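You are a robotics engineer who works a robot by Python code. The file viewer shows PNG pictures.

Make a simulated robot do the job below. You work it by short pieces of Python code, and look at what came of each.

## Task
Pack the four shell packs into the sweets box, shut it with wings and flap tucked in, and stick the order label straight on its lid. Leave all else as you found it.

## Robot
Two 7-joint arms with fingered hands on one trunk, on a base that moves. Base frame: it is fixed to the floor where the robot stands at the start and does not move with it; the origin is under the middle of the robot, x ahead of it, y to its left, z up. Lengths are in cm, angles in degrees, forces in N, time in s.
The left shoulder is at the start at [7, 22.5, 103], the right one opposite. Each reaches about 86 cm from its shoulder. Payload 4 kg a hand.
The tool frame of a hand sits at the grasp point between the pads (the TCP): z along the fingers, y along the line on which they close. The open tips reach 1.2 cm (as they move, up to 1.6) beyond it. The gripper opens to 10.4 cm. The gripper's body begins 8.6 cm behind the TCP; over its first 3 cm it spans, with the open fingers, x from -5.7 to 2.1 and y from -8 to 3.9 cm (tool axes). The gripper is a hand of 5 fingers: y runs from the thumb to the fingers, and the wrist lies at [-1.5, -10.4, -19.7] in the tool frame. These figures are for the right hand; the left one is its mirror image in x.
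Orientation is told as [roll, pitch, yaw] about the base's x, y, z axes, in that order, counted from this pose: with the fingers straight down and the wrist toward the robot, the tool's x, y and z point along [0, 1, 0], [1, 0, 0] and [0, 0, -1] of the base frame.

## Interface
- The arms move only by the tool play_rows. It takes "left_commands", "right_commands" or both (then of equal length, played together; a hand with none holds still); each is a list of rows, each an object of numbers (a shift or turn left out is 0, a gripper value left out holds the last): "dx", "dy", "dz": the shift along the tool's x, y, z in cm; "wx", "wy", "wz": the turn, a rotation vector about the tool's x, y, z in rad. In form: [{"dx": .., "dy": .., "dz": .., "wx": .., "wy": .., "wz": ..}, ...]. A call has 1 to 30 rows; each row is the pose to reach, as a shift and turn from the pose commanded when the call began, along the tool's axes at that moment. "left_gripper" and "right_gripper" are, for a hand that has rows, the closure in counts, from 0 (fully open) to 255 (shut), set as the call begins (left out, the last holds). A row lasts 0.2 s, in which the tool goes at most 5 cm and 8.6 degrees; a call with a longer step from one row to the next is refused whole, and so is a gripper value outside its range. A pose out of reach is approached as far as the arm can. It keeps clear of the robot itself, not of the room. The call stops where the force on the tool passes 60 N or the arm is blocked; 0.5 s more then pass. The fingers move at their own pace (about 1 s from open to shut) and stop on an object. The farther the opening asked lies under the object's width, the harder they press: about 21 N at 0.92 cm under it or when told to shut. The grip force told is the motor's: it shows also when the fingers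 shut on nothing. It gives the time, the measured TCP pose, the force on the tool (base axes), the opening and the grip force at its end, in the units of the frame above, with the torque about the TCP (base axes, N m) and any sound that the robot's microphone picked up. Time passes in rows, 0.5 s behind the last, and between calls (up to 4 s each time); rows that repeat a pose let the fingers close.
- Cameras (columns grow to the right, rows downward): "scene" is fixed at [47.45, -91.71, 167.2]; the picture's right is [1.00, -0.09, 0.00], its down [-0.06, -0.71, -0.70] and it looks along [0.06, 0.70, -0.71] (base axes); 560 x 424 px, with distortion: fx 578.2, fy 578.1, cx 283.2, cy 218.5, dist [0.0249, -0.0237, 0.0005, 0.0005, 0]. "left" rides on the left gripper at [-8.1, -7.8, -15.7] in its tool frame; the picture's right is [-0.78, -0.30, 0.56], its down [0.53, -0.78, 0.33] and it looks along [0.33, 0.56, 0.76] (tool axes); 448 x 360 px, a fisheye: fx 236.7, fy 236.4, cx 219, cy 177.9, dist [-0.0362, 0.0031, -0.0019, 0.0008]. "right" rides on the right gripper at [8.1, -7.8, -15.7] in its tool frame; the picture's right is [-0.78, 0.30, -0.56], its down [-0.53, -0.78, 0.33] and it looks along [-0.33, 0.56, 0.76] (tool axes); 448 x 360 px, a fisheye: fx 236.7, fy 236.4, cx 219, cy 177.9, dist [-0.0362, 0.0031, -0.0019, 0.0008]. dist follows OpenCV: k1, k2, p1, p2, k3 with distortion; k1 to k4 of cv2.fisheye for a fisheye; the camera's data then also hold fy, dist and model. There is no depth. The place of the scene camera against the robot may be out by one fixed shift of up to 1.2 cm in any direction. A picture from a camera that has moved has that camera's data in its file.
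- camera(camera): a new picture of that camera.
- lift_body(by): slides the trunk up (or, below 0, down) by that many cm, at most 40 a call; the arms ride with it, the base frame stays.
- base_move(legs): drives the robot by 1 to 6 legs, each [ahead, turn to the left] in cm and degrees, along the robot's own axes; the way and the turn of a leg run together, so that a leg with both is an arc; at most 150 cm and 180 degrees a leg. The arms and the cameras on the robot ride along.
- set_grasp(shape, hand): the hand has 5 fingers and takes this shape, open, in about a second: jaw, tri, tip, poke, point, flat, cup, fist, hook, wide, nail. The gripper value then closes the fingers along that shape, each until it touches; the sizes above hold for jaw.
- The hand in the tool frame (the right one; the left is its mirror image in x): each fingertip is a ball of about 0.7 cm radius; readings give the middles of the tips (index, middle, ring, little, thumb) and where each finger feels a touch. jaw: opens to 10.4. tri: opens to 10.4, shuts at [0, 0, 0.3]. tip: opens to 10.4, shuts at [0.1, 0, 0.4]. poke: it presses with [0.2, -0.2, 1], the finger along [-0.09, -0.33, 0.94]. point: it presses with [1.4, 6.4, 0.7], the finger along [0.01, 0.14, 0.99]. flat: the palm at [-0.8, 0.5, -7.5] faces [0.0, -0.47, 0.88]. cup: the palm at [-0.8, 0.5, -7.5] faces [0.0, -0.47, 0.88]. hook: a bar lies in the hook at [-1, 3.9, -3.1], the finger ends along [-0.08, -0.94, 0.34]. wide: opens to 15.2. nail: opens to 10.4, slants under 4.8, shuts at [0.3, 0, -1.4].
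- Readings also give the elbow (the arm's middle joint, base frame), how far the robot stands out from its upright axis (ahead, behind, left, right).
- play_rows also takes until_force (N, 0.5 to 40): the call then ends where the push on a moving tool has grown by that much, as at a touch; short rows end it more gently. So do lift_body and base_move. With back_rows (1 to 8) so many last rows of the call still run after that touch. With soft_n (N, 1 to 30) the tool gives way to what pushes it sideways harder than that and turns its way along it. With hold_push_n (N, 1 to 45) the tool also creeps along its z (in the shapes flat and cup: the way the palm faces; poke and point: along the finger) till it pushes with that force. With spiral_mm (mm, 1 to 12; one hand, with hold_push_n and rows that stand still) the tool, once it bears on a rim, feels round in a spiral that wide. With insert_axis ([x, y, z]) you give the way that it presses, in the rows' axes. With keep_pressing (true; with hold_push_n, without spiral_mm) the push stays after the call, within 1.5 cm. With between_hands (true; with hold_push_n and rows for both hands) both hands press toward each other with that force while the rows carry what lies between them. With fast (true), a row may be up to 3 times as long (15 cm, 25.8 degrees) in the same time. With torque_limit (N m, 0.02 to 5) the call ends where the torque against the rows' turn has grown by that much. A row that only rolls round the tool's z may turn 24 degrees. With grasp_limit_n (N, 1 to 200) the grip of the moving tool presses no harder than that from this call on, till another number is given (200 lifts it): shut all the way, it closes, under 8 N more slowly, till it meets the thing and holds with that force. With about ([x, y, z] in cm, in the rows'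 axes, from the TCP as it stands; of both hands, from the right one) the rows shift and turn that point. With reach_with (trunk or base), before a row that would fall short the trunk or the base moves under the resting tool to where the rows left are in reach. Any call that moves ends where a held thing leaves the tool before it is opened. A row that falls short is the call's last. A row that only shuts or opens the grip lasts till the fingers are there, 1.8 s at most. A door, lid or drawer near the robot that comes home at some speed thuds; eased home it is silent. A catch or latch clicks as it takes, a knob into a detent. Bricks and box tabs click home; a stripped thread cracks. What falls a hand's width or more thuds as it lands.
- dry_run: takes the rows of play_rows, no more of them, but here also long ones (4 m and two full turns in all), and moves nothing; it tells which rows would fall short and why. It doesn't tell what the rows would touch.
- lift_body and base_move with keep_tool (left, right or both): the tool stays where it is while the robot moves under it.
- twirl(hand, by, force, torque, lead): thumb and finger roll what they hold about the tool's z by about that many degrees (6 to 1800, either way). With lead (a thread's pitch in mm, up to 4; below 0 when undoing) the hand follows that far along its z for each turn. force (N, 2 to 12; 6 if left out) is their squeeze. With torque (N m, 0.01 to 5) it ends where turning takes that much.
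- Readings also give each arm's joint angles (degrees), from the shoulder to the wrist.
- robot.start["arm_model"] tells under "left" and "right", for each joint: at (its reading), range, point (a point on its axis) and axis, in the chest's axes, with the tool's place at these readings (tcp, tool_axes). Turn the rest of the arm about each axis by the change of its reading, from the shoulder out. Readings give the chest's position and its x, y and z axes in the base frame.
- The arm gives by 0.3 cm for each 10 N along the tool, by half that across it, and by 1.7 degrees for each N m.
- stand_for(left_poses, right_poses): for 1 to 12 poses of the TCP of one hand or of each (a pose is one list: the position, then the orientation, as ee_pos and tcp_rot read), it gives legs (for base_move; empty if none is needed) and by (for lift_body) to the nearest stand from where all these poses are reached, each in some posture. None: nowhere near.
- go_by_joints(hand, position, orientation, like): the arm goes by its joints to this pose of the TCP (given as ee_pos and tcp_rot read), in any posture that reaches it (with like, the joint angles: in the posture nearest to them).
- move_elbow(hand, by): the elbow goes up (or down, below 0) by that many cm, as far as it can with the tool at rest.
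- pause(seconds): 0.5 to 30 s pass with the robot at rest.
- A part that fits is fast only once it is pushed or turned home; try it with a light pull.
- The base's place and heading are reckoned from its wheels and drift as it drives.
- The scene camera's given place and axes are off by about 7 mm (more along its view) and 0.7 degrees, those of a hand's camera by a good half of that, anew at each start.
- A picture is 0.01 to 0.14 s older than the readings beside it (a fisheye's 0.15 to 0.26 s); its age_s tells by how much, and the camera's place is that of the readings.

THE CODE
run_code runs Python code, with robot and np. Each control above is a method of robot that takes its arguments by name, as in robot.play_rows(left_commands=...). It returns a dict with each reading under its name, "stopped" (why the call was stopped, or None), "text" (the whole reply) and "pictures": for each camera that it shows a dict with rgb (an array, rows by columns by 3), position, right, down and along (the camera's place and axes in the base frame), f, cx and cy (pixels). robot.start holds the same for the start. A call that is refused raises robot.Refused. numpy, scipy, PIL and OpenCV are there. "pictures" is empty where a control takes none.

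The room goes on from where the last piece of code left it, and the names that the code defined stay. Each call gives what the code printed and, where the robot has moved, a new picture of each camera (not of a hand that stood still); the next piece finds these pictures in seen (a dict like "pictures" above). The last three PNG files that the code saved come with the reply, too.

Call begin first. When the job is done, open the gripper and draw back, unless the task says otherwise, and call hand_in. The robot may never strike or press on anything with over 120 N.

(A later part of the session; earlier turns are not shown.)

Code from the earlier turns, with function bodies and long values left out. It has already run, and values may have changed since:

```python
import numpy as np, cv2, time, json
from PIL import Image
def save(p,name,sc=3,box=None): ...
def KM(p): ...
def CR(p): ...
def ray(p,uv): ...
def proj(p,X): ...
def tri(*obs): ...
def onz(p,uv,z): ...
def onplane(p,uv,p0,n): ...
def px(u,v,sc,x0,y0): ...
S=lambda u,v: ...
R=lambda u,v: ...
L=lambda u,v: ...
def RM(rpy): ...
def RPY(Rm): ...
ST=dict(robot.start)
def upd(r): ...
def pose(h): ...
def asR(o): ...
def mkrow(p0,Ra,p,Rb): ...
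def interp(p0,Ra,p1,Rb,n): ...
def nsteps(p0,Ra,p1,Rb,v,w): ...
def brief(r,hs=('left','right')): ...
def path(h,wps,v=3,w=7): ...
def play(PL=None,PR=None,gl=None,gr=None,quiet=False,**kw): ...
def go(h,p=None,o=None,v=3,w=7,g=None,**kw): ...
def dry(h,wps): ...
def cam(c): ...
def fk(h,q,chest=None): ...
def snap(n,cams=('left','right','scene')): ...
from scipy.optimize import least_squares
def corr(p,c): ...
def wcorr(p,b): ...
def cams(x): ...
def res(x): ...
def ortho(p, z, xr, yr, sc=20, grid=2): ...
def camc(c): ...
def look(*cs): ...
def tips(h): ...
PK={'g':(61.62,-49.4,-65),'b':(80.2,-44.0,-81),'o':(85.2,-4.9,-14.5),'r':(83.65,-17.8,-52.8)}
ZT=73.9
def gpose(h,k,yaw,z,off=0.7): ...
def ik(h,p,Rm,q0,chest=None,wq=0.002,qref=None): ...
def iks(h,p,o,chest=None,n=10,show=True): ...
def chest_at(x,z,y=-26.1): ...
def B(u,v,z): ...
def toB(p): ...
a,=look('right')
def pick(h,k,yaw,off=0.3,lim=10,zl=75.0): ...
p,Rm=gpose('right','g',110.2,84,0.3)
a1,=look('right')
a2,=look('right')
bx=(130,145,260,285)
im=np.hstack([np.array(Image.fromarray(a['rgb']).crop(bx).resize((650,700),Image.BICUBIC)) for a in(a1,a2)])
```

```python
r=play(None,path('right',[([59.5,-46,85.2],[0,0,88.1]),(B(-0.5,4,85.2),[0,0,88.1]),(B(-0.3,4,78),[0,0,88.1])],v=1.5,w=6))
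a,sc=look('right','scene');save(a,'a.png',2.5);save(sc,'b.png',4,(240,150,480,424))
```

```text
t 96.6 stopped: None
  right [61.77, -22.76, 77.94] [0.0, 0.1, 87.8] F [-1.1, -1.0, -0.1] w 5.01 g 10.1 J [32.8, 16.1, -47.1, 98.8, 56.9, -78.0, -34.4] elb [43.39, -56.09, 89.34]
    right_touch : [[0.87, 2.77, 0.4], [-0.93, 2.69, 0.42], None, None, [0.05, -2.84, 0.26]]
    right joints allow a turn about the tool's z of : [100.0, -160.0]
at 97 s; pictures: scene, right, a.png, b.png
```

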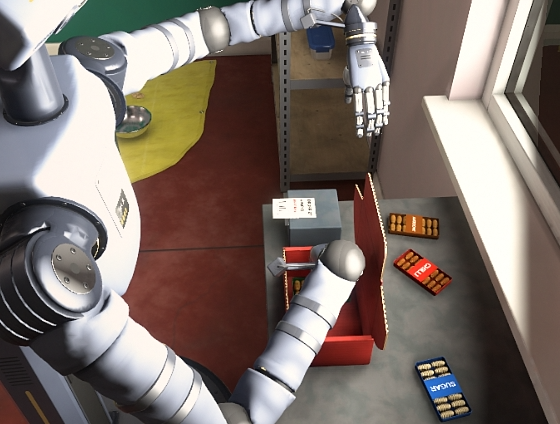

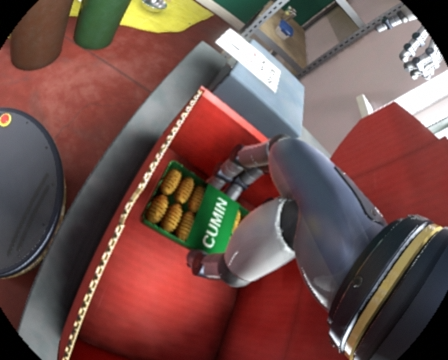

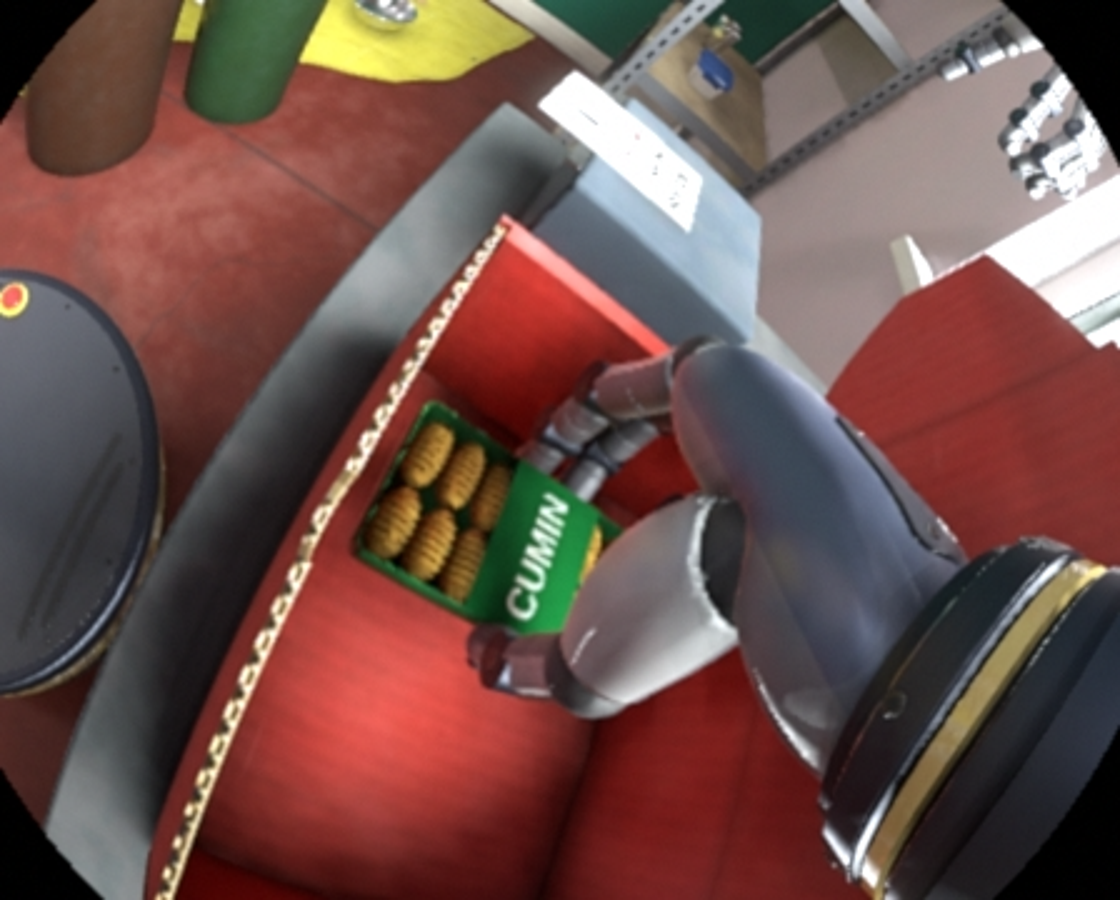

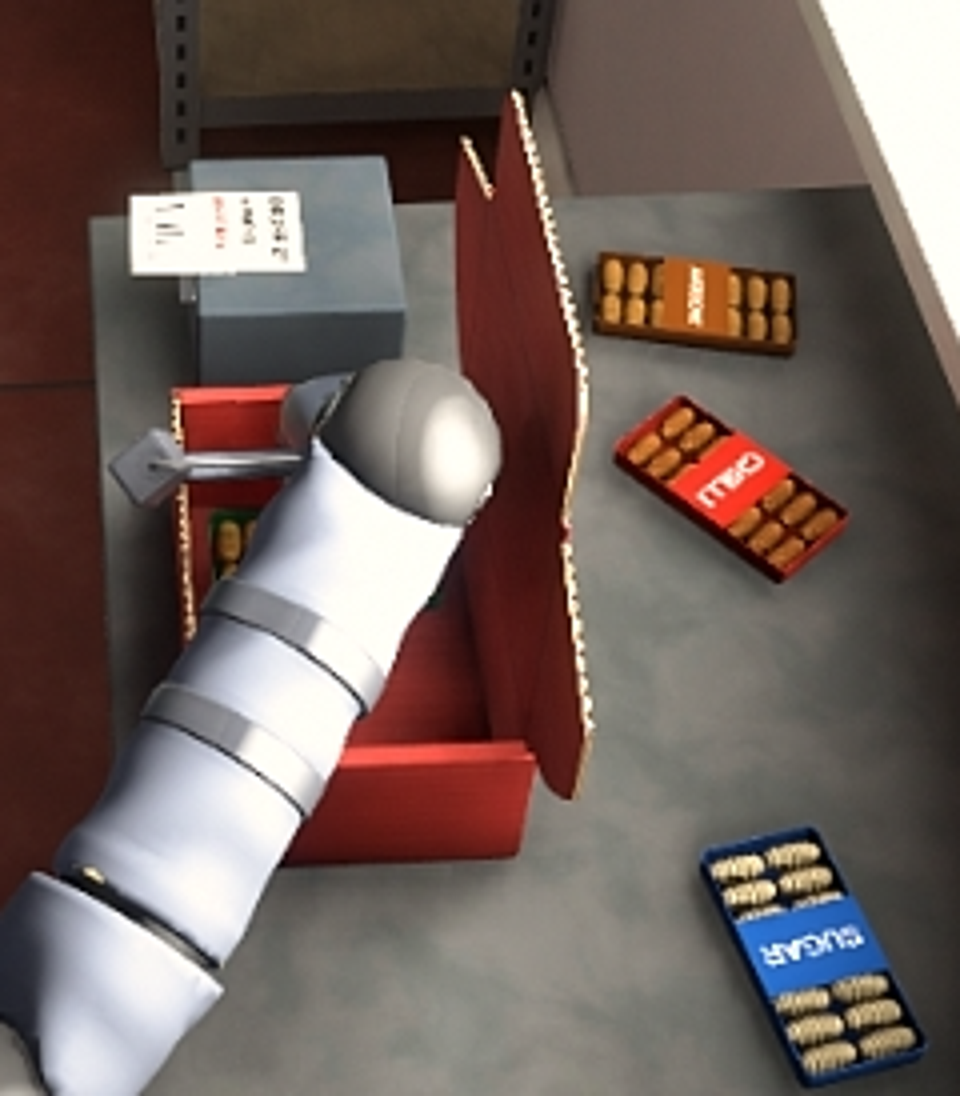

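```python
print(onz(sc,px(173,389,4,240,150),82.3),onz(sc,px(533,760,4,240,150),82.2),onz(sc,px(517,855,4,240,150),74.24),onz(a,px(505,213,2.5,0,0),82.3))
BX=np.array([61.78,-26.45]);BY=-2.2
def place(h,u,v,zlo,gopen=100):
    yaw=90+BY if h=='right' else -90+BY
    A=lambda PP,g=None,**kw:(play(PP,None,gl=g,**kw) if h=='left' else play(None,PP,gr=g,**kw))
    go(h,B(u,v,zlo+1.5),[0,0,yaw],v=1,quiet=True)
    r=go(h,B(u,v,zlo-0.6),[0,0,yaw],v=0.15,until_force=2)
    if not r['stopped']: print('no touch');return
    p,Rm=pose(h);p[2]+=0.05
    A([(p,Rm)]*4,g=gopen)
    go(h,p+[0,0,3],Rm,v=0.7)
place('right',0.5,3.9,75.4)
```

```text
[ 55.14 -15.07  82.3 ] [ 68.56 -37.85  82.2 ] [ 68.67 -37.73  74.24] [ 55.12 -14.96  82.3 ]
t 100.9 stopped: stopped in row 12 (right hand): the force on the tool changed by as much as was asked; the commanded pose now lies on the row's line, as far along as the tool got
  right [62.45, -22.47, 75.55] [-0.1, 0.0, 87.9] F [0.1, 0.5, 1.0] w 5.0 g 10.1 J [32.0, 15.3, -47.8, 94.3, 56.5, -74.8, -37.8] elb [43.26, -55.74, 89.14]
    right_touch : [[0.86, 2.69, 0.4], [-1.05, 2.9, 0.44], None, None, [-0.11, -2.76, 0.35]]
    right joints allow a turn about the tool's z of : [100.0, -150.0]
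    stopped in row 12 (right hand) : the force on the tool changed by as much as was asked; the commanded pose now lies on the row's line, as far along as the tool got
t 103.0 stopped: None
  right [62.29, -22.56, 75.52] [-0.1, 0.0, 87.9] F [0.7, 0.2, 0.1] w 6.38 g 0.0 J [31.9, 15.5, -47.8, 94.6, 56.4, -74.9, -37.6] elb [43.28, -55.96, 89.18]
    left_mean force : [-0.01, -0.12, -0.23]
    right_mean force : [0.38, -0.28, 1.01]
    right joints allow a turn about the tool's z of : [100.0, -150.0]
t 104.4 stopped: None
  right [62.72, -22.56, 78.71] [-0.1, 0.1, 87.9] F [-0.7, 0.3, -0.5] w 6.32 g 0.0 J [34.4, 15.4, -46.9, 97.3, 57.5, -78.4, -34.7] elb [44.3, -55.42, 89.8]
    right joints allow a turn about the tool's z of : [100.0, -160.0]
at 104 s; pictures: scene, right
```

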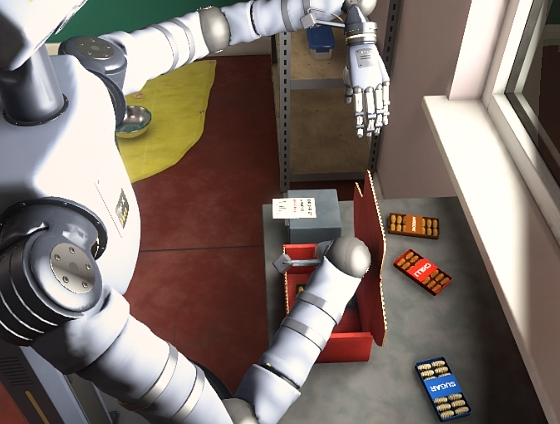

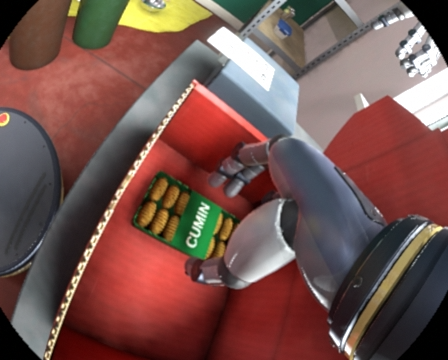

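```python
p,Rm=pose('right')
play(None,path('right',[(p+[-0.5,-1,3],None),(p+[-1.5,-2,12],None),([55,-40,92],[0,0,60])],v=2))
a,sc=look('right','scene');save(a,'a.png',2.5);save(sc,'b.png',4,(240,150,480,424))
```

```text
t 108.0 stopped: None
  right [54.75, -40.14, 91.89] [0.4, -0.3, 59.8] F [0.2, 0.2, 0.2] w 6.32 g 0.0 J [21.7, 42.4, -19.1, 138.7, 65.5, -90.4, -1.0] elb [36.18, -70.08, 93.49]
    right joints allow a turn about the tool's z of : [10.0, -210.0]
at 108 s; pictures: scene, right, a.png, b.png
```

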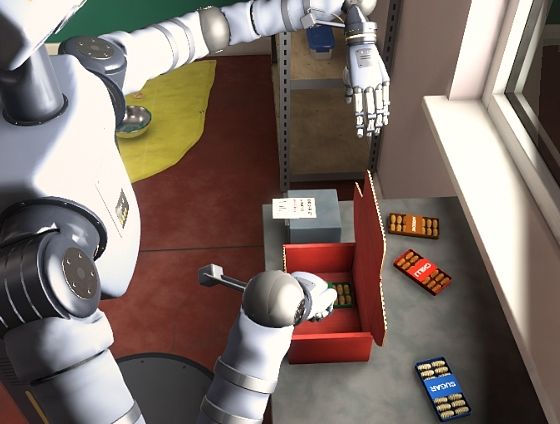

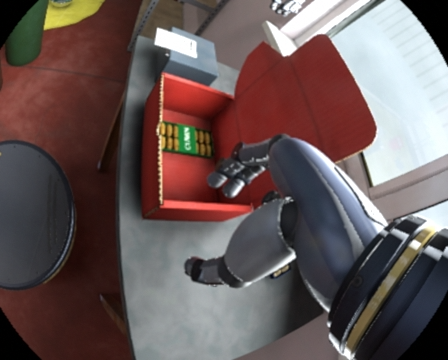

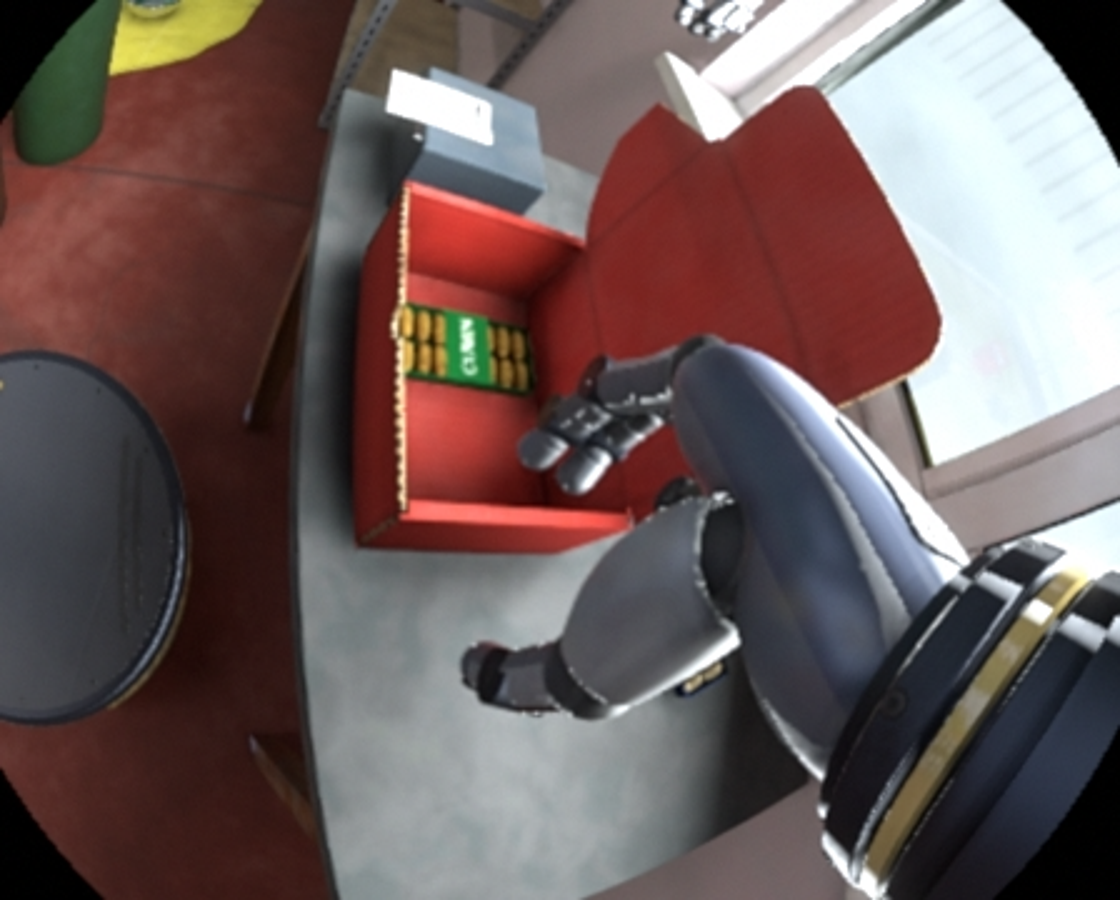

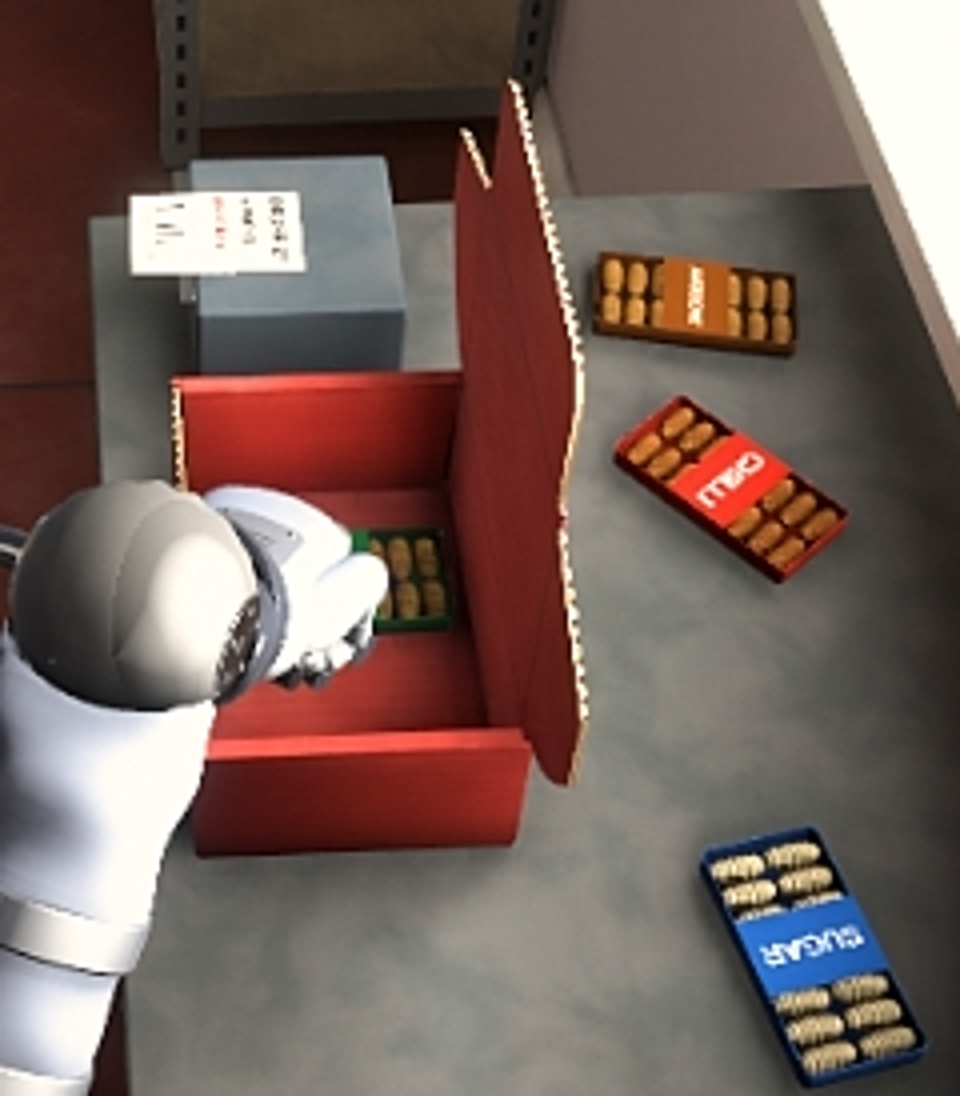

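```python
ZR=82.3;HU=7.2;HV=11.03;ZH=82.35
def Bv(P): return np.array([B(*p) for p in np.atleast_2d(P)])
def lidframe(th):
    t=np.radians(th);es=np.array([-np.cos(t),0,np.sin(t)]);en=np.array([-np.sin(t),0,-np.cos(t)]) # es along lid, en = inner-face normal
    return np.array([HU,0,ZH]),es,en
LL=13.85;LV=9.6;FL=7.6
def wingpt(th,a,sg,s_,w):
    o,es,en=lidframe(th);a=np.radians(a);return o+es*s_+np.array([0,sg*(LV+w*np.cos(a)),0])+en*w*np.sin(a)
def flappt(th,f,v,w):
    o,es,en=lidframe(th);f=np.radians(f);return o+es*(LL+w*np.cos(f))+en*w*np.sin(f)+[0,v,0]
WING=[(0.6,0),(2.5,2.9),(5,5.4),(7.5,6.8),(10.75,7.25),(13.4,0.3)]
def boxlines(th=90,wl=0,wr=0,f=0):
    Ls=[]
    for z in(ZT+.05,ZR): Ls.append([(-HU,-HV,z),(-HU,HV,z),(HU,HV,z),(HU,-HV,z),(-HU,-HV,z)])
    for u in(-HU,HU):
        for v in(-HV,HV): Ls.append([(u,v,ZT),(u,v,ZR)])
    for sg in(1,-1): Ls.append([(-HU+.3,sg*9.95,ZR),(HU-.3,sg*9.95,ZR)])
    Ls.append([wingpt(th,0,1,0,0),wingpt(th,0,1,LL,0),wingpt(th,0,-1,LL,0),wingpt(th,0,-1,0,0)])
    for sg,a in((1,wl),(-1,wr)): Ls.append([wingpt(th,a,sg,*q) for q in WING])
    Ls.append([flappt(th,f,v,w) for v,w in[(9.5,0),(9.5,FL-2),(9,FL-.6),(7.5,FL),(-7.5,FL),(-9,FL-.6),(-9.5,FL-2),(-9.5,0)]])
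    return [Bv(np.array(l)) for l in Ls]
def overlay(p,lines,sc=3,box=None,col=(0,255,255),pts=None):
    x0,y0=(box[0],box[1]) if box else (0,0)
    im=Image.fromarray(p['rgb']);im=im.crop(box) if box else im
    im=np.array(im.resize((int(im.width*sc),int(im.height*sc)),Image.BICUBIC))
    T=lambda X:((proj(p,X)-[x0,y0]+.5)*sc-.5)
    for l in lines:
        X=np.vstack([np.linspace(l[i],l[i+1],8) for i in range(len(l)-1)])
        cv2.polylines(im,[np.round(T(X)*16).astype(np.int32)],False,col,1,cv2.LINE_AA,4)
    if pts is not None:
        for q in T(pts): cv2.circle(im,(int(q[0]),int(q[1])),3,(255,255,0),-1)
    return im
def sv(im,n): Image.fromarray(im).save(n)
def fitbox(obs):
    global BX,BY
    def f(x):
        global BX,BY
        BX=x[:2];BY=x[2];return np.concatenate([proj(p,B(*P))[0]-uv for p,uv,P in obs])
    s=least_squares(f,np.r_[BX,BY]);r=f(s.x);print('box',s.x,'res',r.round(1))
FLt=(-HU,HV,ZR);FRt=(-HU,-HV,ZR);BLt=(HU,HV,ZR);BRt=(HU,-HV,ZR);FRb=(-HU,-HV,74.25);BRb=(HU,-HV,74.25);FLb=(-HU,HV,74.4)
SC=(4,240,150)
fitbox([(sc,px(171,380,*SC),FLt),(sc,px(531,748,*SC),BRt),(sc,px(515,844,*SC),BRb),(sc,px(196,857,*SC),FRb),(a,px(406,180,2.5,0,0),FLt),(a,px(400,520,2.5,0,0),FRt),(a,px(357,546,2.5,0,0),FRb)])
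sv(overlay(sc,boxlines(),4,(240,150,480,424)),'b.png');sv(overlay(a,boxlines(),4,(120,10,400,240)),'a.png')
sv(ortho(a,75.6,(52,72),(-36,-14),40),'c.png')
```

```text
box [ 61.95 -25.82  -2.68] res [ 0.9 -0.1  0.1 -0.7 -0.4  0.1  0.6  0.3 -0.7  0.9  0.1 -1.1 -0.9  1.1]
at 108 s; pictures: b.png, a.png, c.png
```

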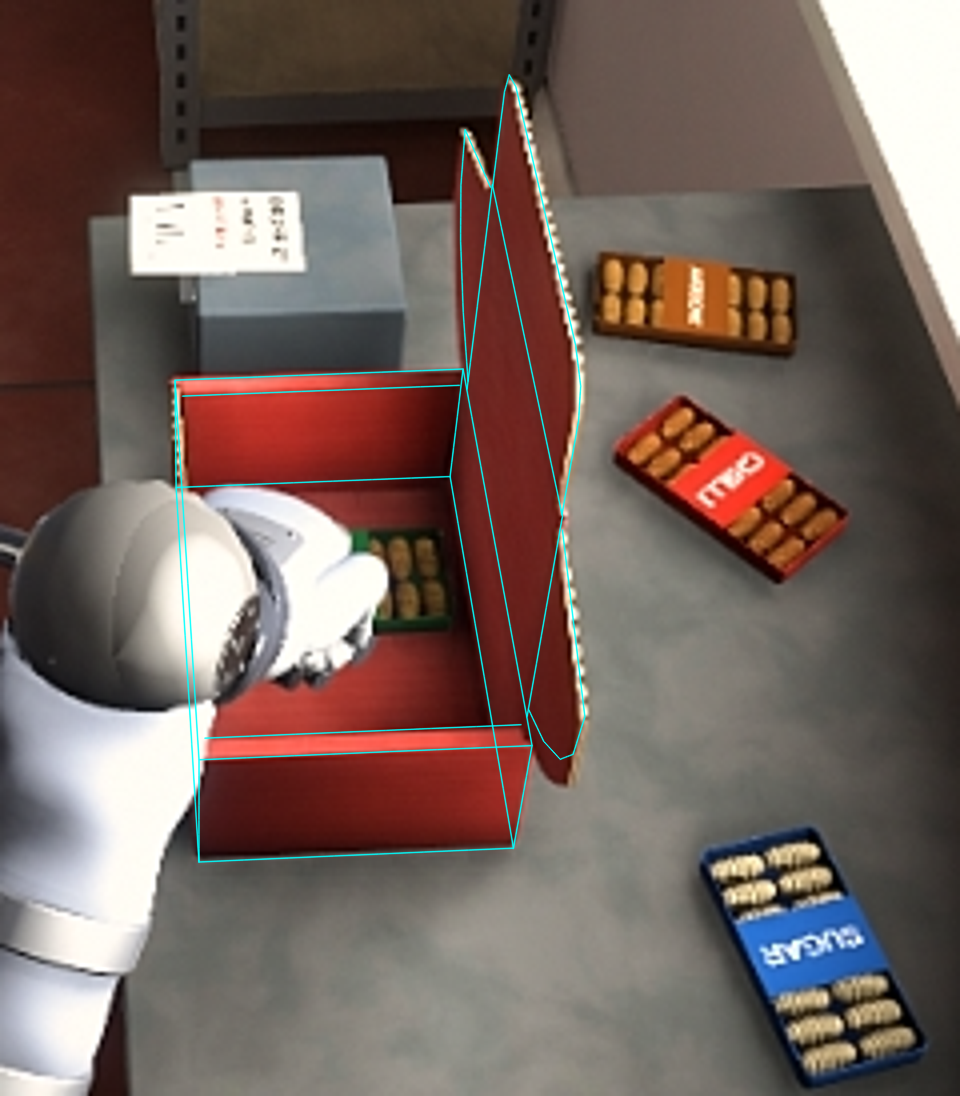

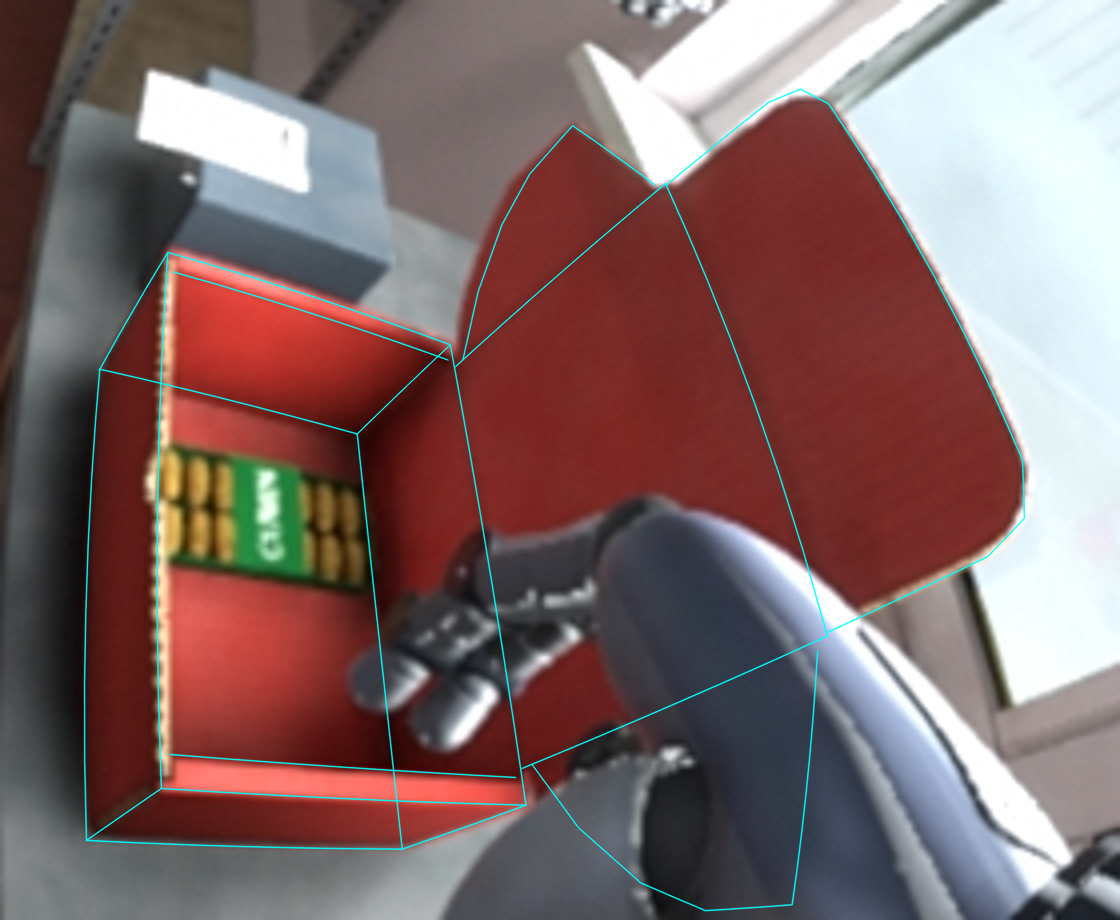

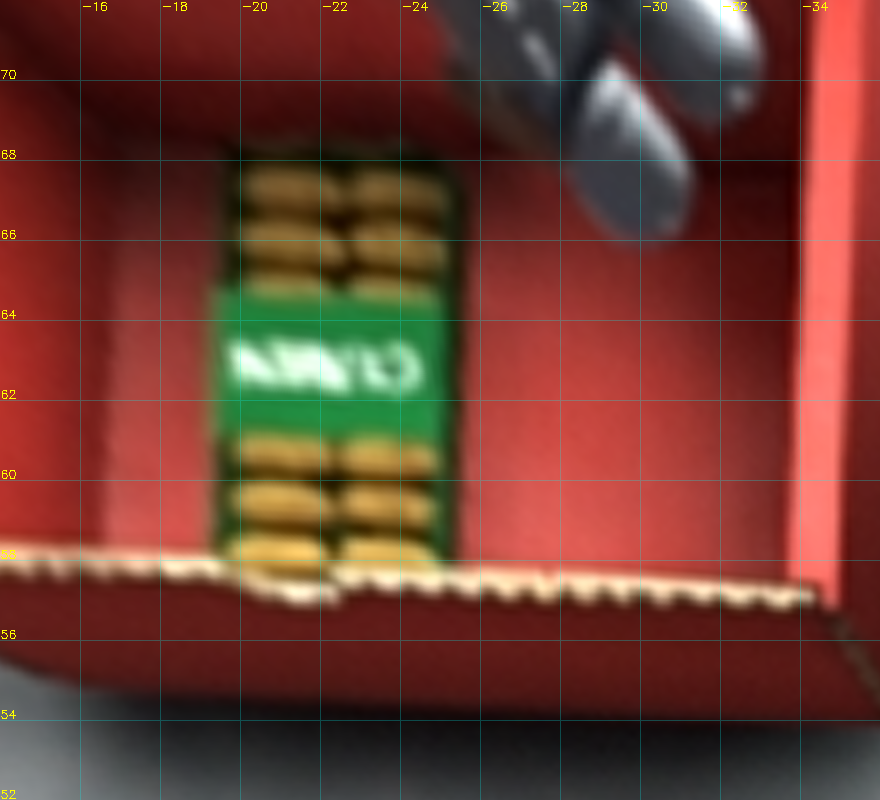

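```python
WING=[(0.4,0),(1.2,2.4),(2.8,4.6),(5,6.2),(7.5,7.1),(10.75,7.25),(13.4,0.3)]
go('right',[62,-58,92],[0,0,100],g=82)
r=upd(robot.base_move(legs=[[11,0]]));brief(r)
r=upd(robot.lift_body(by=-3));brief(r);print(ST['robot x, y, heading'],ST['chest position'])
r=upd(robot.set_grasp(shape='tri',hand='left'))
dry('right',[([80,-52,88],[0,0,150]),([80.2,-44,84],[0,0,189]),([80.2,-44,75],[0,0,189])])
dry('left',[([85.2,-4.9,84],[0,0,-104.5]),([85.2,-4.9,75],[0,0,-104.5]),([83.65,-17.8,78],[0,0,-142.8]),([83.65,-17.8,75],[0,0,-142.8])])
```

```text
t 110.2 stopped: None
  right [61.94, -57.9, 91.86] [0.1, -0.2, 99.9] F [-0.8, 0.7, -0.1] w 6.91 g 0.0 J [33.0, 56.7, -17.6, 98.3, 101.4, -102.0, -69.7] elb [36.98, -75.65, 101.04]
    right joints allow a turn about the tool's z of : [140.0, -120.0]
t 112.0 stopped: None
  left [82.85, 5.96, 97.86] [-0.3, 0.1, -84.8] F [0.1, -0.9, 0.0] w 10.37 g 0.0 J [69.5, 54.2, -53.1, 76.9, 107.7, -91.5, -64.0] elb [54.08, 22.97, 109.64]
  right [72.9, -57.65, 92.06] [0.0, 0.0, 99.9] F [-0.1, -0.2, 0.3] w 6.91 g 0.1 J [32.9, 56.7, -17.5, 98.5, 101.2, -101.9, -69.5] elb [47.91, -75.38, 101.15]
t 113.0 stopped: None
  left [82.85, 6.11, 94.89] [-0.3, 0.1, -84.8] F [0.5, 0.1, -0.3] w 10.37 g 0.0 J [69.3, 54.2, -52.9, 76.9, 107.6, -91.5, -64.0] elb [54.14, 22.83, 106.65]
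  right [72.78, -57.62, 88.94] [0.0, 0.0, 99.9] F [-0.6, -0.6, 0.8] w 6.91 g 0.1 J [32.8, 56.7, -17.4, 98.6, 101.1, -101.9, -69.6] elb [47.75, -75.55, 98.34]
[28.13, -25.95, 1.2] [28.22, -26.16, 112.71]
every row is in reach
right fingertips at the last pose, as now bent (base frame): [[76.3, -45.4, 74.6], [76.0, -43.7, 74.6], [80.5, -41.3, 80.5], [80.6, -40.2, 81.2], [84.5, -43.2, 74.7]]
every row is in reach
left fingertips at the last pose, as now bent (base frame): [[78.5, -20.5, 74.6], [79.5, -22.0, 74.5], [85.7, -19.3, 80.2], [86.6, -20.0, 80.4], [88.3, -14.2, 74.7]]
at 114 s; pictures: scene, right, left
```

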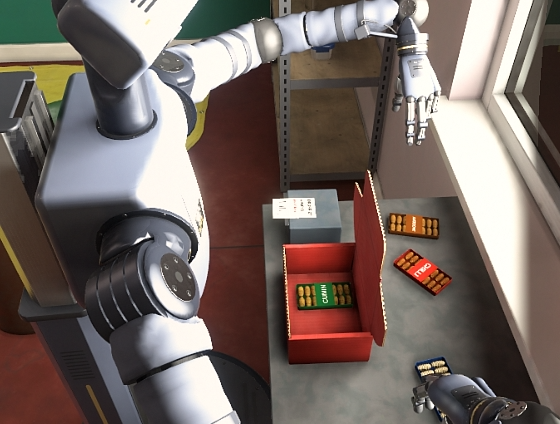

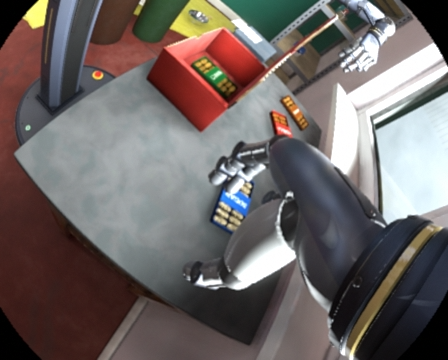

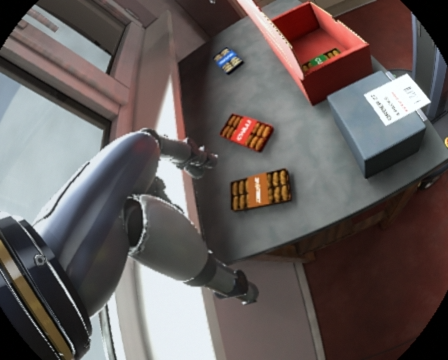

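```python
def boxcloud(th=90,wl=0,wr=0,f=0):
    return np.vstack([np.linspace(l[i],l[i+1],12) for l in boxlines(th,wl,wr,f) for i in range(len(l)-1)])
def segd(P,a,b):
    t=np.clip((P-a)@(b-a)/((b-a)@(b-a)),0,1);return np.linalg.norm(P-(a+t[:,None]*(b-a)),axis=1).min()
def armgap(h,**kw):
    p,Rm=pose(h);sg=1 if h=='right' else -1;w=p+Rm@[-1.5*sg,-10.4,-19.7];e=np.array(ST[h+'_elbow']);P=boxcloud(**kw)
    print('   forearm axis to box %.1f, camera %.1f, elbow z %.1f'%(segd(P,e,w),np.linalg.norm(P-(p+Rm@[8.1*sg,-7.8,-15.7]),axis=1).min(),e[2]))
go('right',[80,-54,86],[0,0,150]);armgap('right')
go('right',[80.2,-48,84],[0,0,189]);armgap('right')
a,=look('right');sv(ortho(a,75.25,(70,90),(-54,-34),40),'a.png')
```

```text
t 116.0 stopped: None
  right [79.91, -53.95, 86.13] [-0.4, -0.1, 150.3] F [-0.7, 0.8, 0.7] w 6.91 g 0.0 J [69.9, 41.9, -66.3, 68.5, 104.8, -113.8, -118.4] elb [60.66, -68.52, 104.48]
    right joints allow a turn about the tool's z of : [270.0, -60.0]
   forearm axis to box 24.5, camera 27.6, elbow z 104.5
t 117.7 stopped: None
  right [80.43, -47.98, 83.88] [0.2, -0.1, -171.1] F [0.2, 0.3, 0.6] w 6.91 g 0.2 J [83.5, 29.5, -96.5, 66.9, 107.4, -111.1, -148.1] elb [65.41, -62.51, 109.63]
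    right joints allow a turn about the tool's z of : [300.0, -30.0]
   forearm axis to box 19.7, camera 25.0, elbow z 109.6
at 118 s; pictures: scene, right, a.png
```

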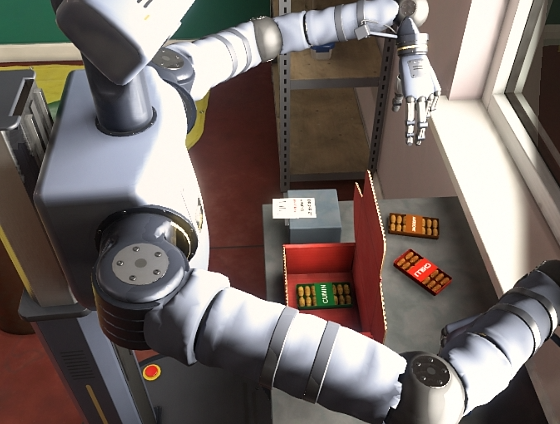

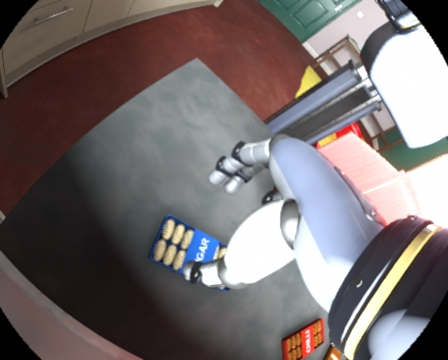

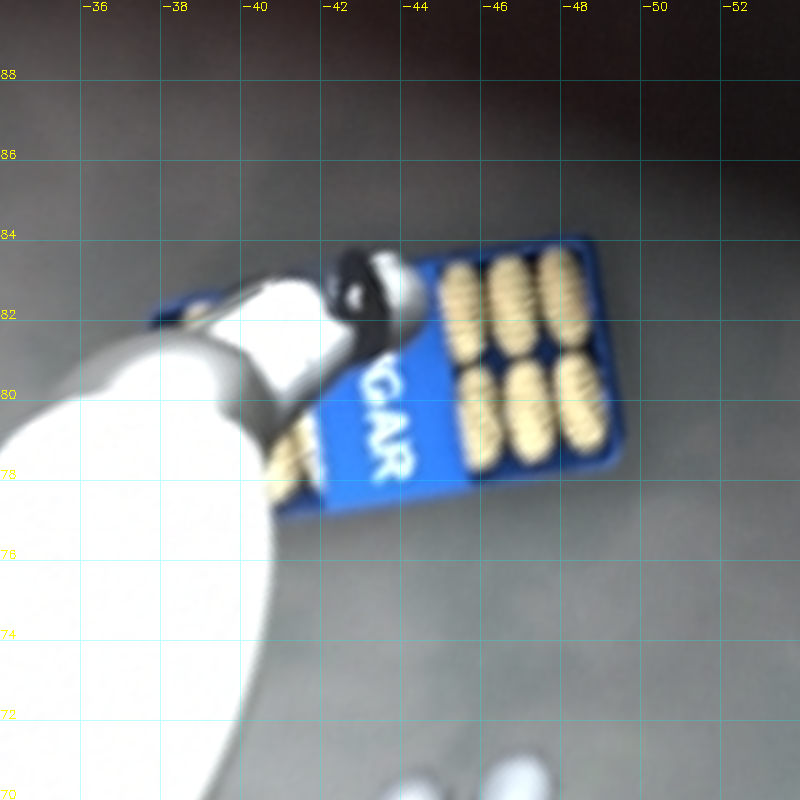

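```python
PK['b']=(80.4,-43.7,-81)
p,Rm=gpose('right','b',189,80,0.3);go('right',p,Rm,v=1.5);armgap('right')
pick('right','b',189,zl=75.1);armgap('right')
```

```text
t 119.4 stopped: None
  right [80.35, -44.04, 80.02] [0.2, -0.1, -171.3] F [-0.3, 0.1, 0.8] w 6.91 g 0.1 J [80.4, 22.9, -99.2, 61.9, 107.7, -106.2, -147.5] elb [66.78, -58.98, 108.1]
    right joints allow a turn about the tool's z of : [130.0, -30.0]
   forearm axis to box 16.4, camera 22.5, elbow z 108.1
t 124.0 stopped: stopped in row 12 (right hand): the force on the tool changed by as much as was asked; the commanded pose now lies on the row's line, as far along as the tool got
  right [80.38, -43.89, 75.18] [0.1, -0.3, -170.8] F [0.8, 0.1, -0.1] w 6.98 g 0.1 J [77.2, 20.4, -102.2, 56.8, 106.7, -102.4, -151.4] elb [66.75, -57.73, 105.95]
    right_touch : [None, [-1.28, 4.16, 1.21], None, None, None]
    right joints allow a turn about the tool's z of : [130.0, -30.0]
    stopped in row 12 (right hand) : the force on the tool changed by as much as was asked; the commanded pose now lies on the row's line, as far along as the tool got
t 125.7 stopped: None
  right [80.42, -44.26, 75.15] [-0.2, 0.2, -171.3] F [-0.6, -0.9, 3.9] w 5.38 g 9.7 J [77.2, 21.0, -101.9, 57.1, 106.7, -102.0, -151.3] elb [66.66, -57.72, 105.85]
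    left_mean force : [-0.15, 0.08, 0.04]
    right_mean force : [-1.23, -0.15, 3.17]
    right_touch : [[1.23, 3.36, 0.96], [-0.95, 2.82, 0.37], None, None, [-0.03, -2.83, 0.22]]
    right joints allow a turn about the tool's z of : [130.0, -30.0]
[[0.85, 3.4, 0.42], [-0.92, 3.31, 0.41], [-2.5, -0.72, -5.67], [-3.54, -0.78, -6.21], [-0.02, -3.4, 0.28]]
t 126.6 stopped: None
  right [80.48, -43.77, 76.41] [-0.3, 0.4, -171.0] F [0.3, 0.1, 0.2] w 5.07 g 10.1 J [78.3, 21.3, -101.2, 58.7, 106.9, -103.0, -150.4] elb [66.46, -58.13, 106.65]
    right_touch : [[0.87, 2.79, 0.37], [-0.94, 2.82, 0.39], None, None, [-0.1, -2.78, 0.27]]
    right joints allow a turn about the tool's z of : [130.0, -30.0]
[[0.91, 2.77, 0.45], [-0.86, 2.81, 0.39], None, None, [0.1, -2.78, 0.29]] 5.06 [-0.01, 0.1, -0.44]
[[0.9, 2.82, 0.36], [-0.78, 2.87, 0.44], None, None, [-0.08, -2.75, 0.27]] 5.06 [0.07, 0.06, -0.43]
   forearm axis to box 14.5, camera 22.4, elbow z 106.7
at 133 s; pictures: scene, right
```

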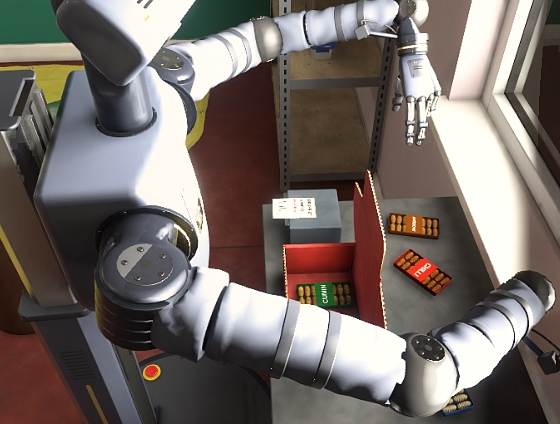

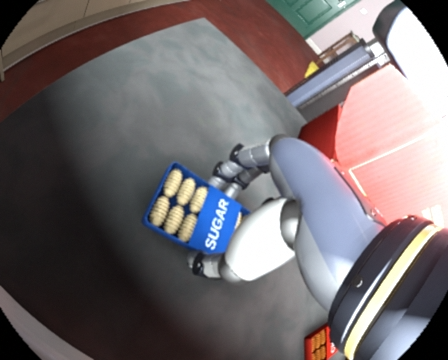

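```python
play(None,path('right',[([80,-53,78],[0,0,185]),([74,-55,78],[0,0,120])],v=1.5,w=5));armgap('right')
play(None,path('right',[([60,-52,78],[0,0,87.3])],v=1.5,w=5));armgap('right')
a,sc=look('right','scene');sv(overlay(a,boxlines(),4,(120,10,400,290)),'a.png')
```

```text
t 137.3 stopped: None
  right [74.03, -55.18, 78.24] [0.1, 0.1, 120.1] F [0.4, -0.3, -1.5] w 5.06 g 9.9 J [75.5, 59.9, -95.9, 86.2, 121.9, -75.9, -102.4] elb [53.96, -75.63, 108.17]
    right_touch : [[0.88, 2.82, 0.39], [-0.92, 2.74, 0.31], None, None, [0.03, -2.78, 0.29]]
    right joints allow a turn about the tool's z of : [70.0, -100.0]
   forearm axis to box 24.2, camera 23.1, elbow z 108.2
t 139.6 stopped: None
  right [60.1, -51.73, 77.87] [-0.1, 0.2, 87.3] F [-0.8, -0.4, -0.1] w 5.06 g 9.7 J [67.8, 85.4, -100.2, 125.9, 104.0, -41.7, -62.9] elb [40.6, -81.4, 111.05]
    right_touch : [[0.88, 2.9, 0.37], [-0.95, 2.78, 0.35], None, None, [-0.03, -2.8, 0.28]]
    right joints allow a turn about the tool's z of : [30.0, -200.0]
   forearm axis to box 21.0, camera 23.2, elbow z 111.0
at 140 s; pictures: scene, right, a.png
```

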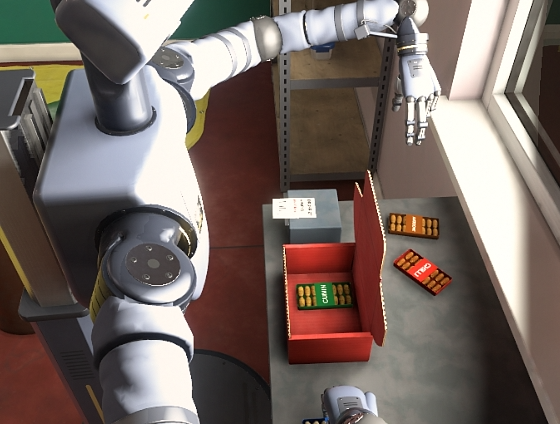

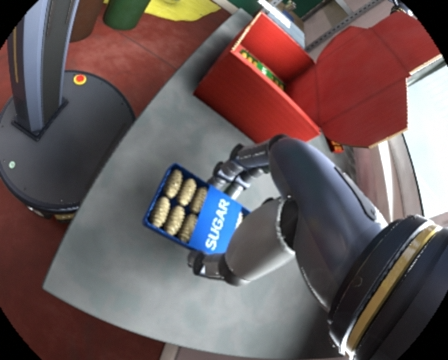

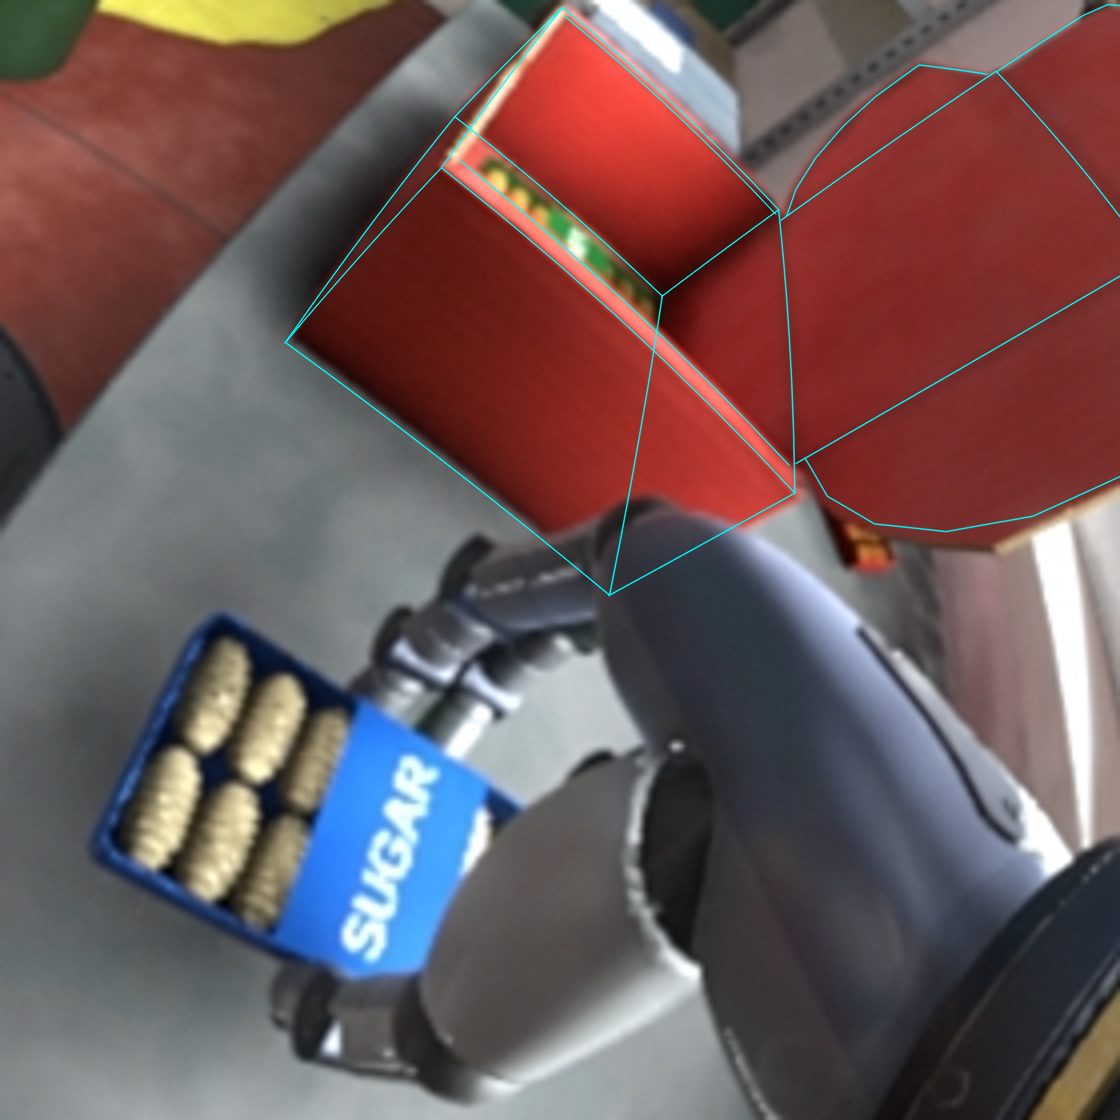

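```python
BX=BX+[0.1,0.1]
W=[([60,-48,85.2],[0,0,87.3]),(B(-0.4,-3.9,85.2),[0,0,87.3]),(B(0.1,-3.9,79),[0,0,87.3])]
dry('right',W)
r=play(None,path('right',W,v=1.5,w=6));armgap('right')
a,sc=look('right','scene');sv(overlay(a,boxlines(),3),'a.png');sv(overlay(sc,boxlines(),4,(240,150,480,424)),'b.png')
```

```text
every row is in reach
right fingertips at the last pose, as now bent (base frame): [[61.2, -26.5, 78.7], [63.0, -26.5, 78.8], [64.4, -30.4, 85.7], [65.6, -30.6, 86.2], [61.8, -33.1, 78.8]]
t 145.3 stopped: None
  right [61.88, -29.62, 78.99] [-0.1, -0.3, 87.4] F [0.6, -0.4, -0.6] w 5.01 g 9.8 J [70.6, 46.2, -99.2, 127.8, 65.9, -43.2, -2.0] elb [59.08, -70.23, 104.53]
    right_touch : [[0.93, 2.81, 0.45], [-0.79, 2.76, 0.37], None, None, [-0.04, -2.81, 0.31]]
    right joints allow a turn about the tool's z of : [90.0, -200.0]
   forearm axis to box 7.1, camera 12.4, elbow z 104.5
at 146 s; pictures: scene, right, a.png, b.png
```

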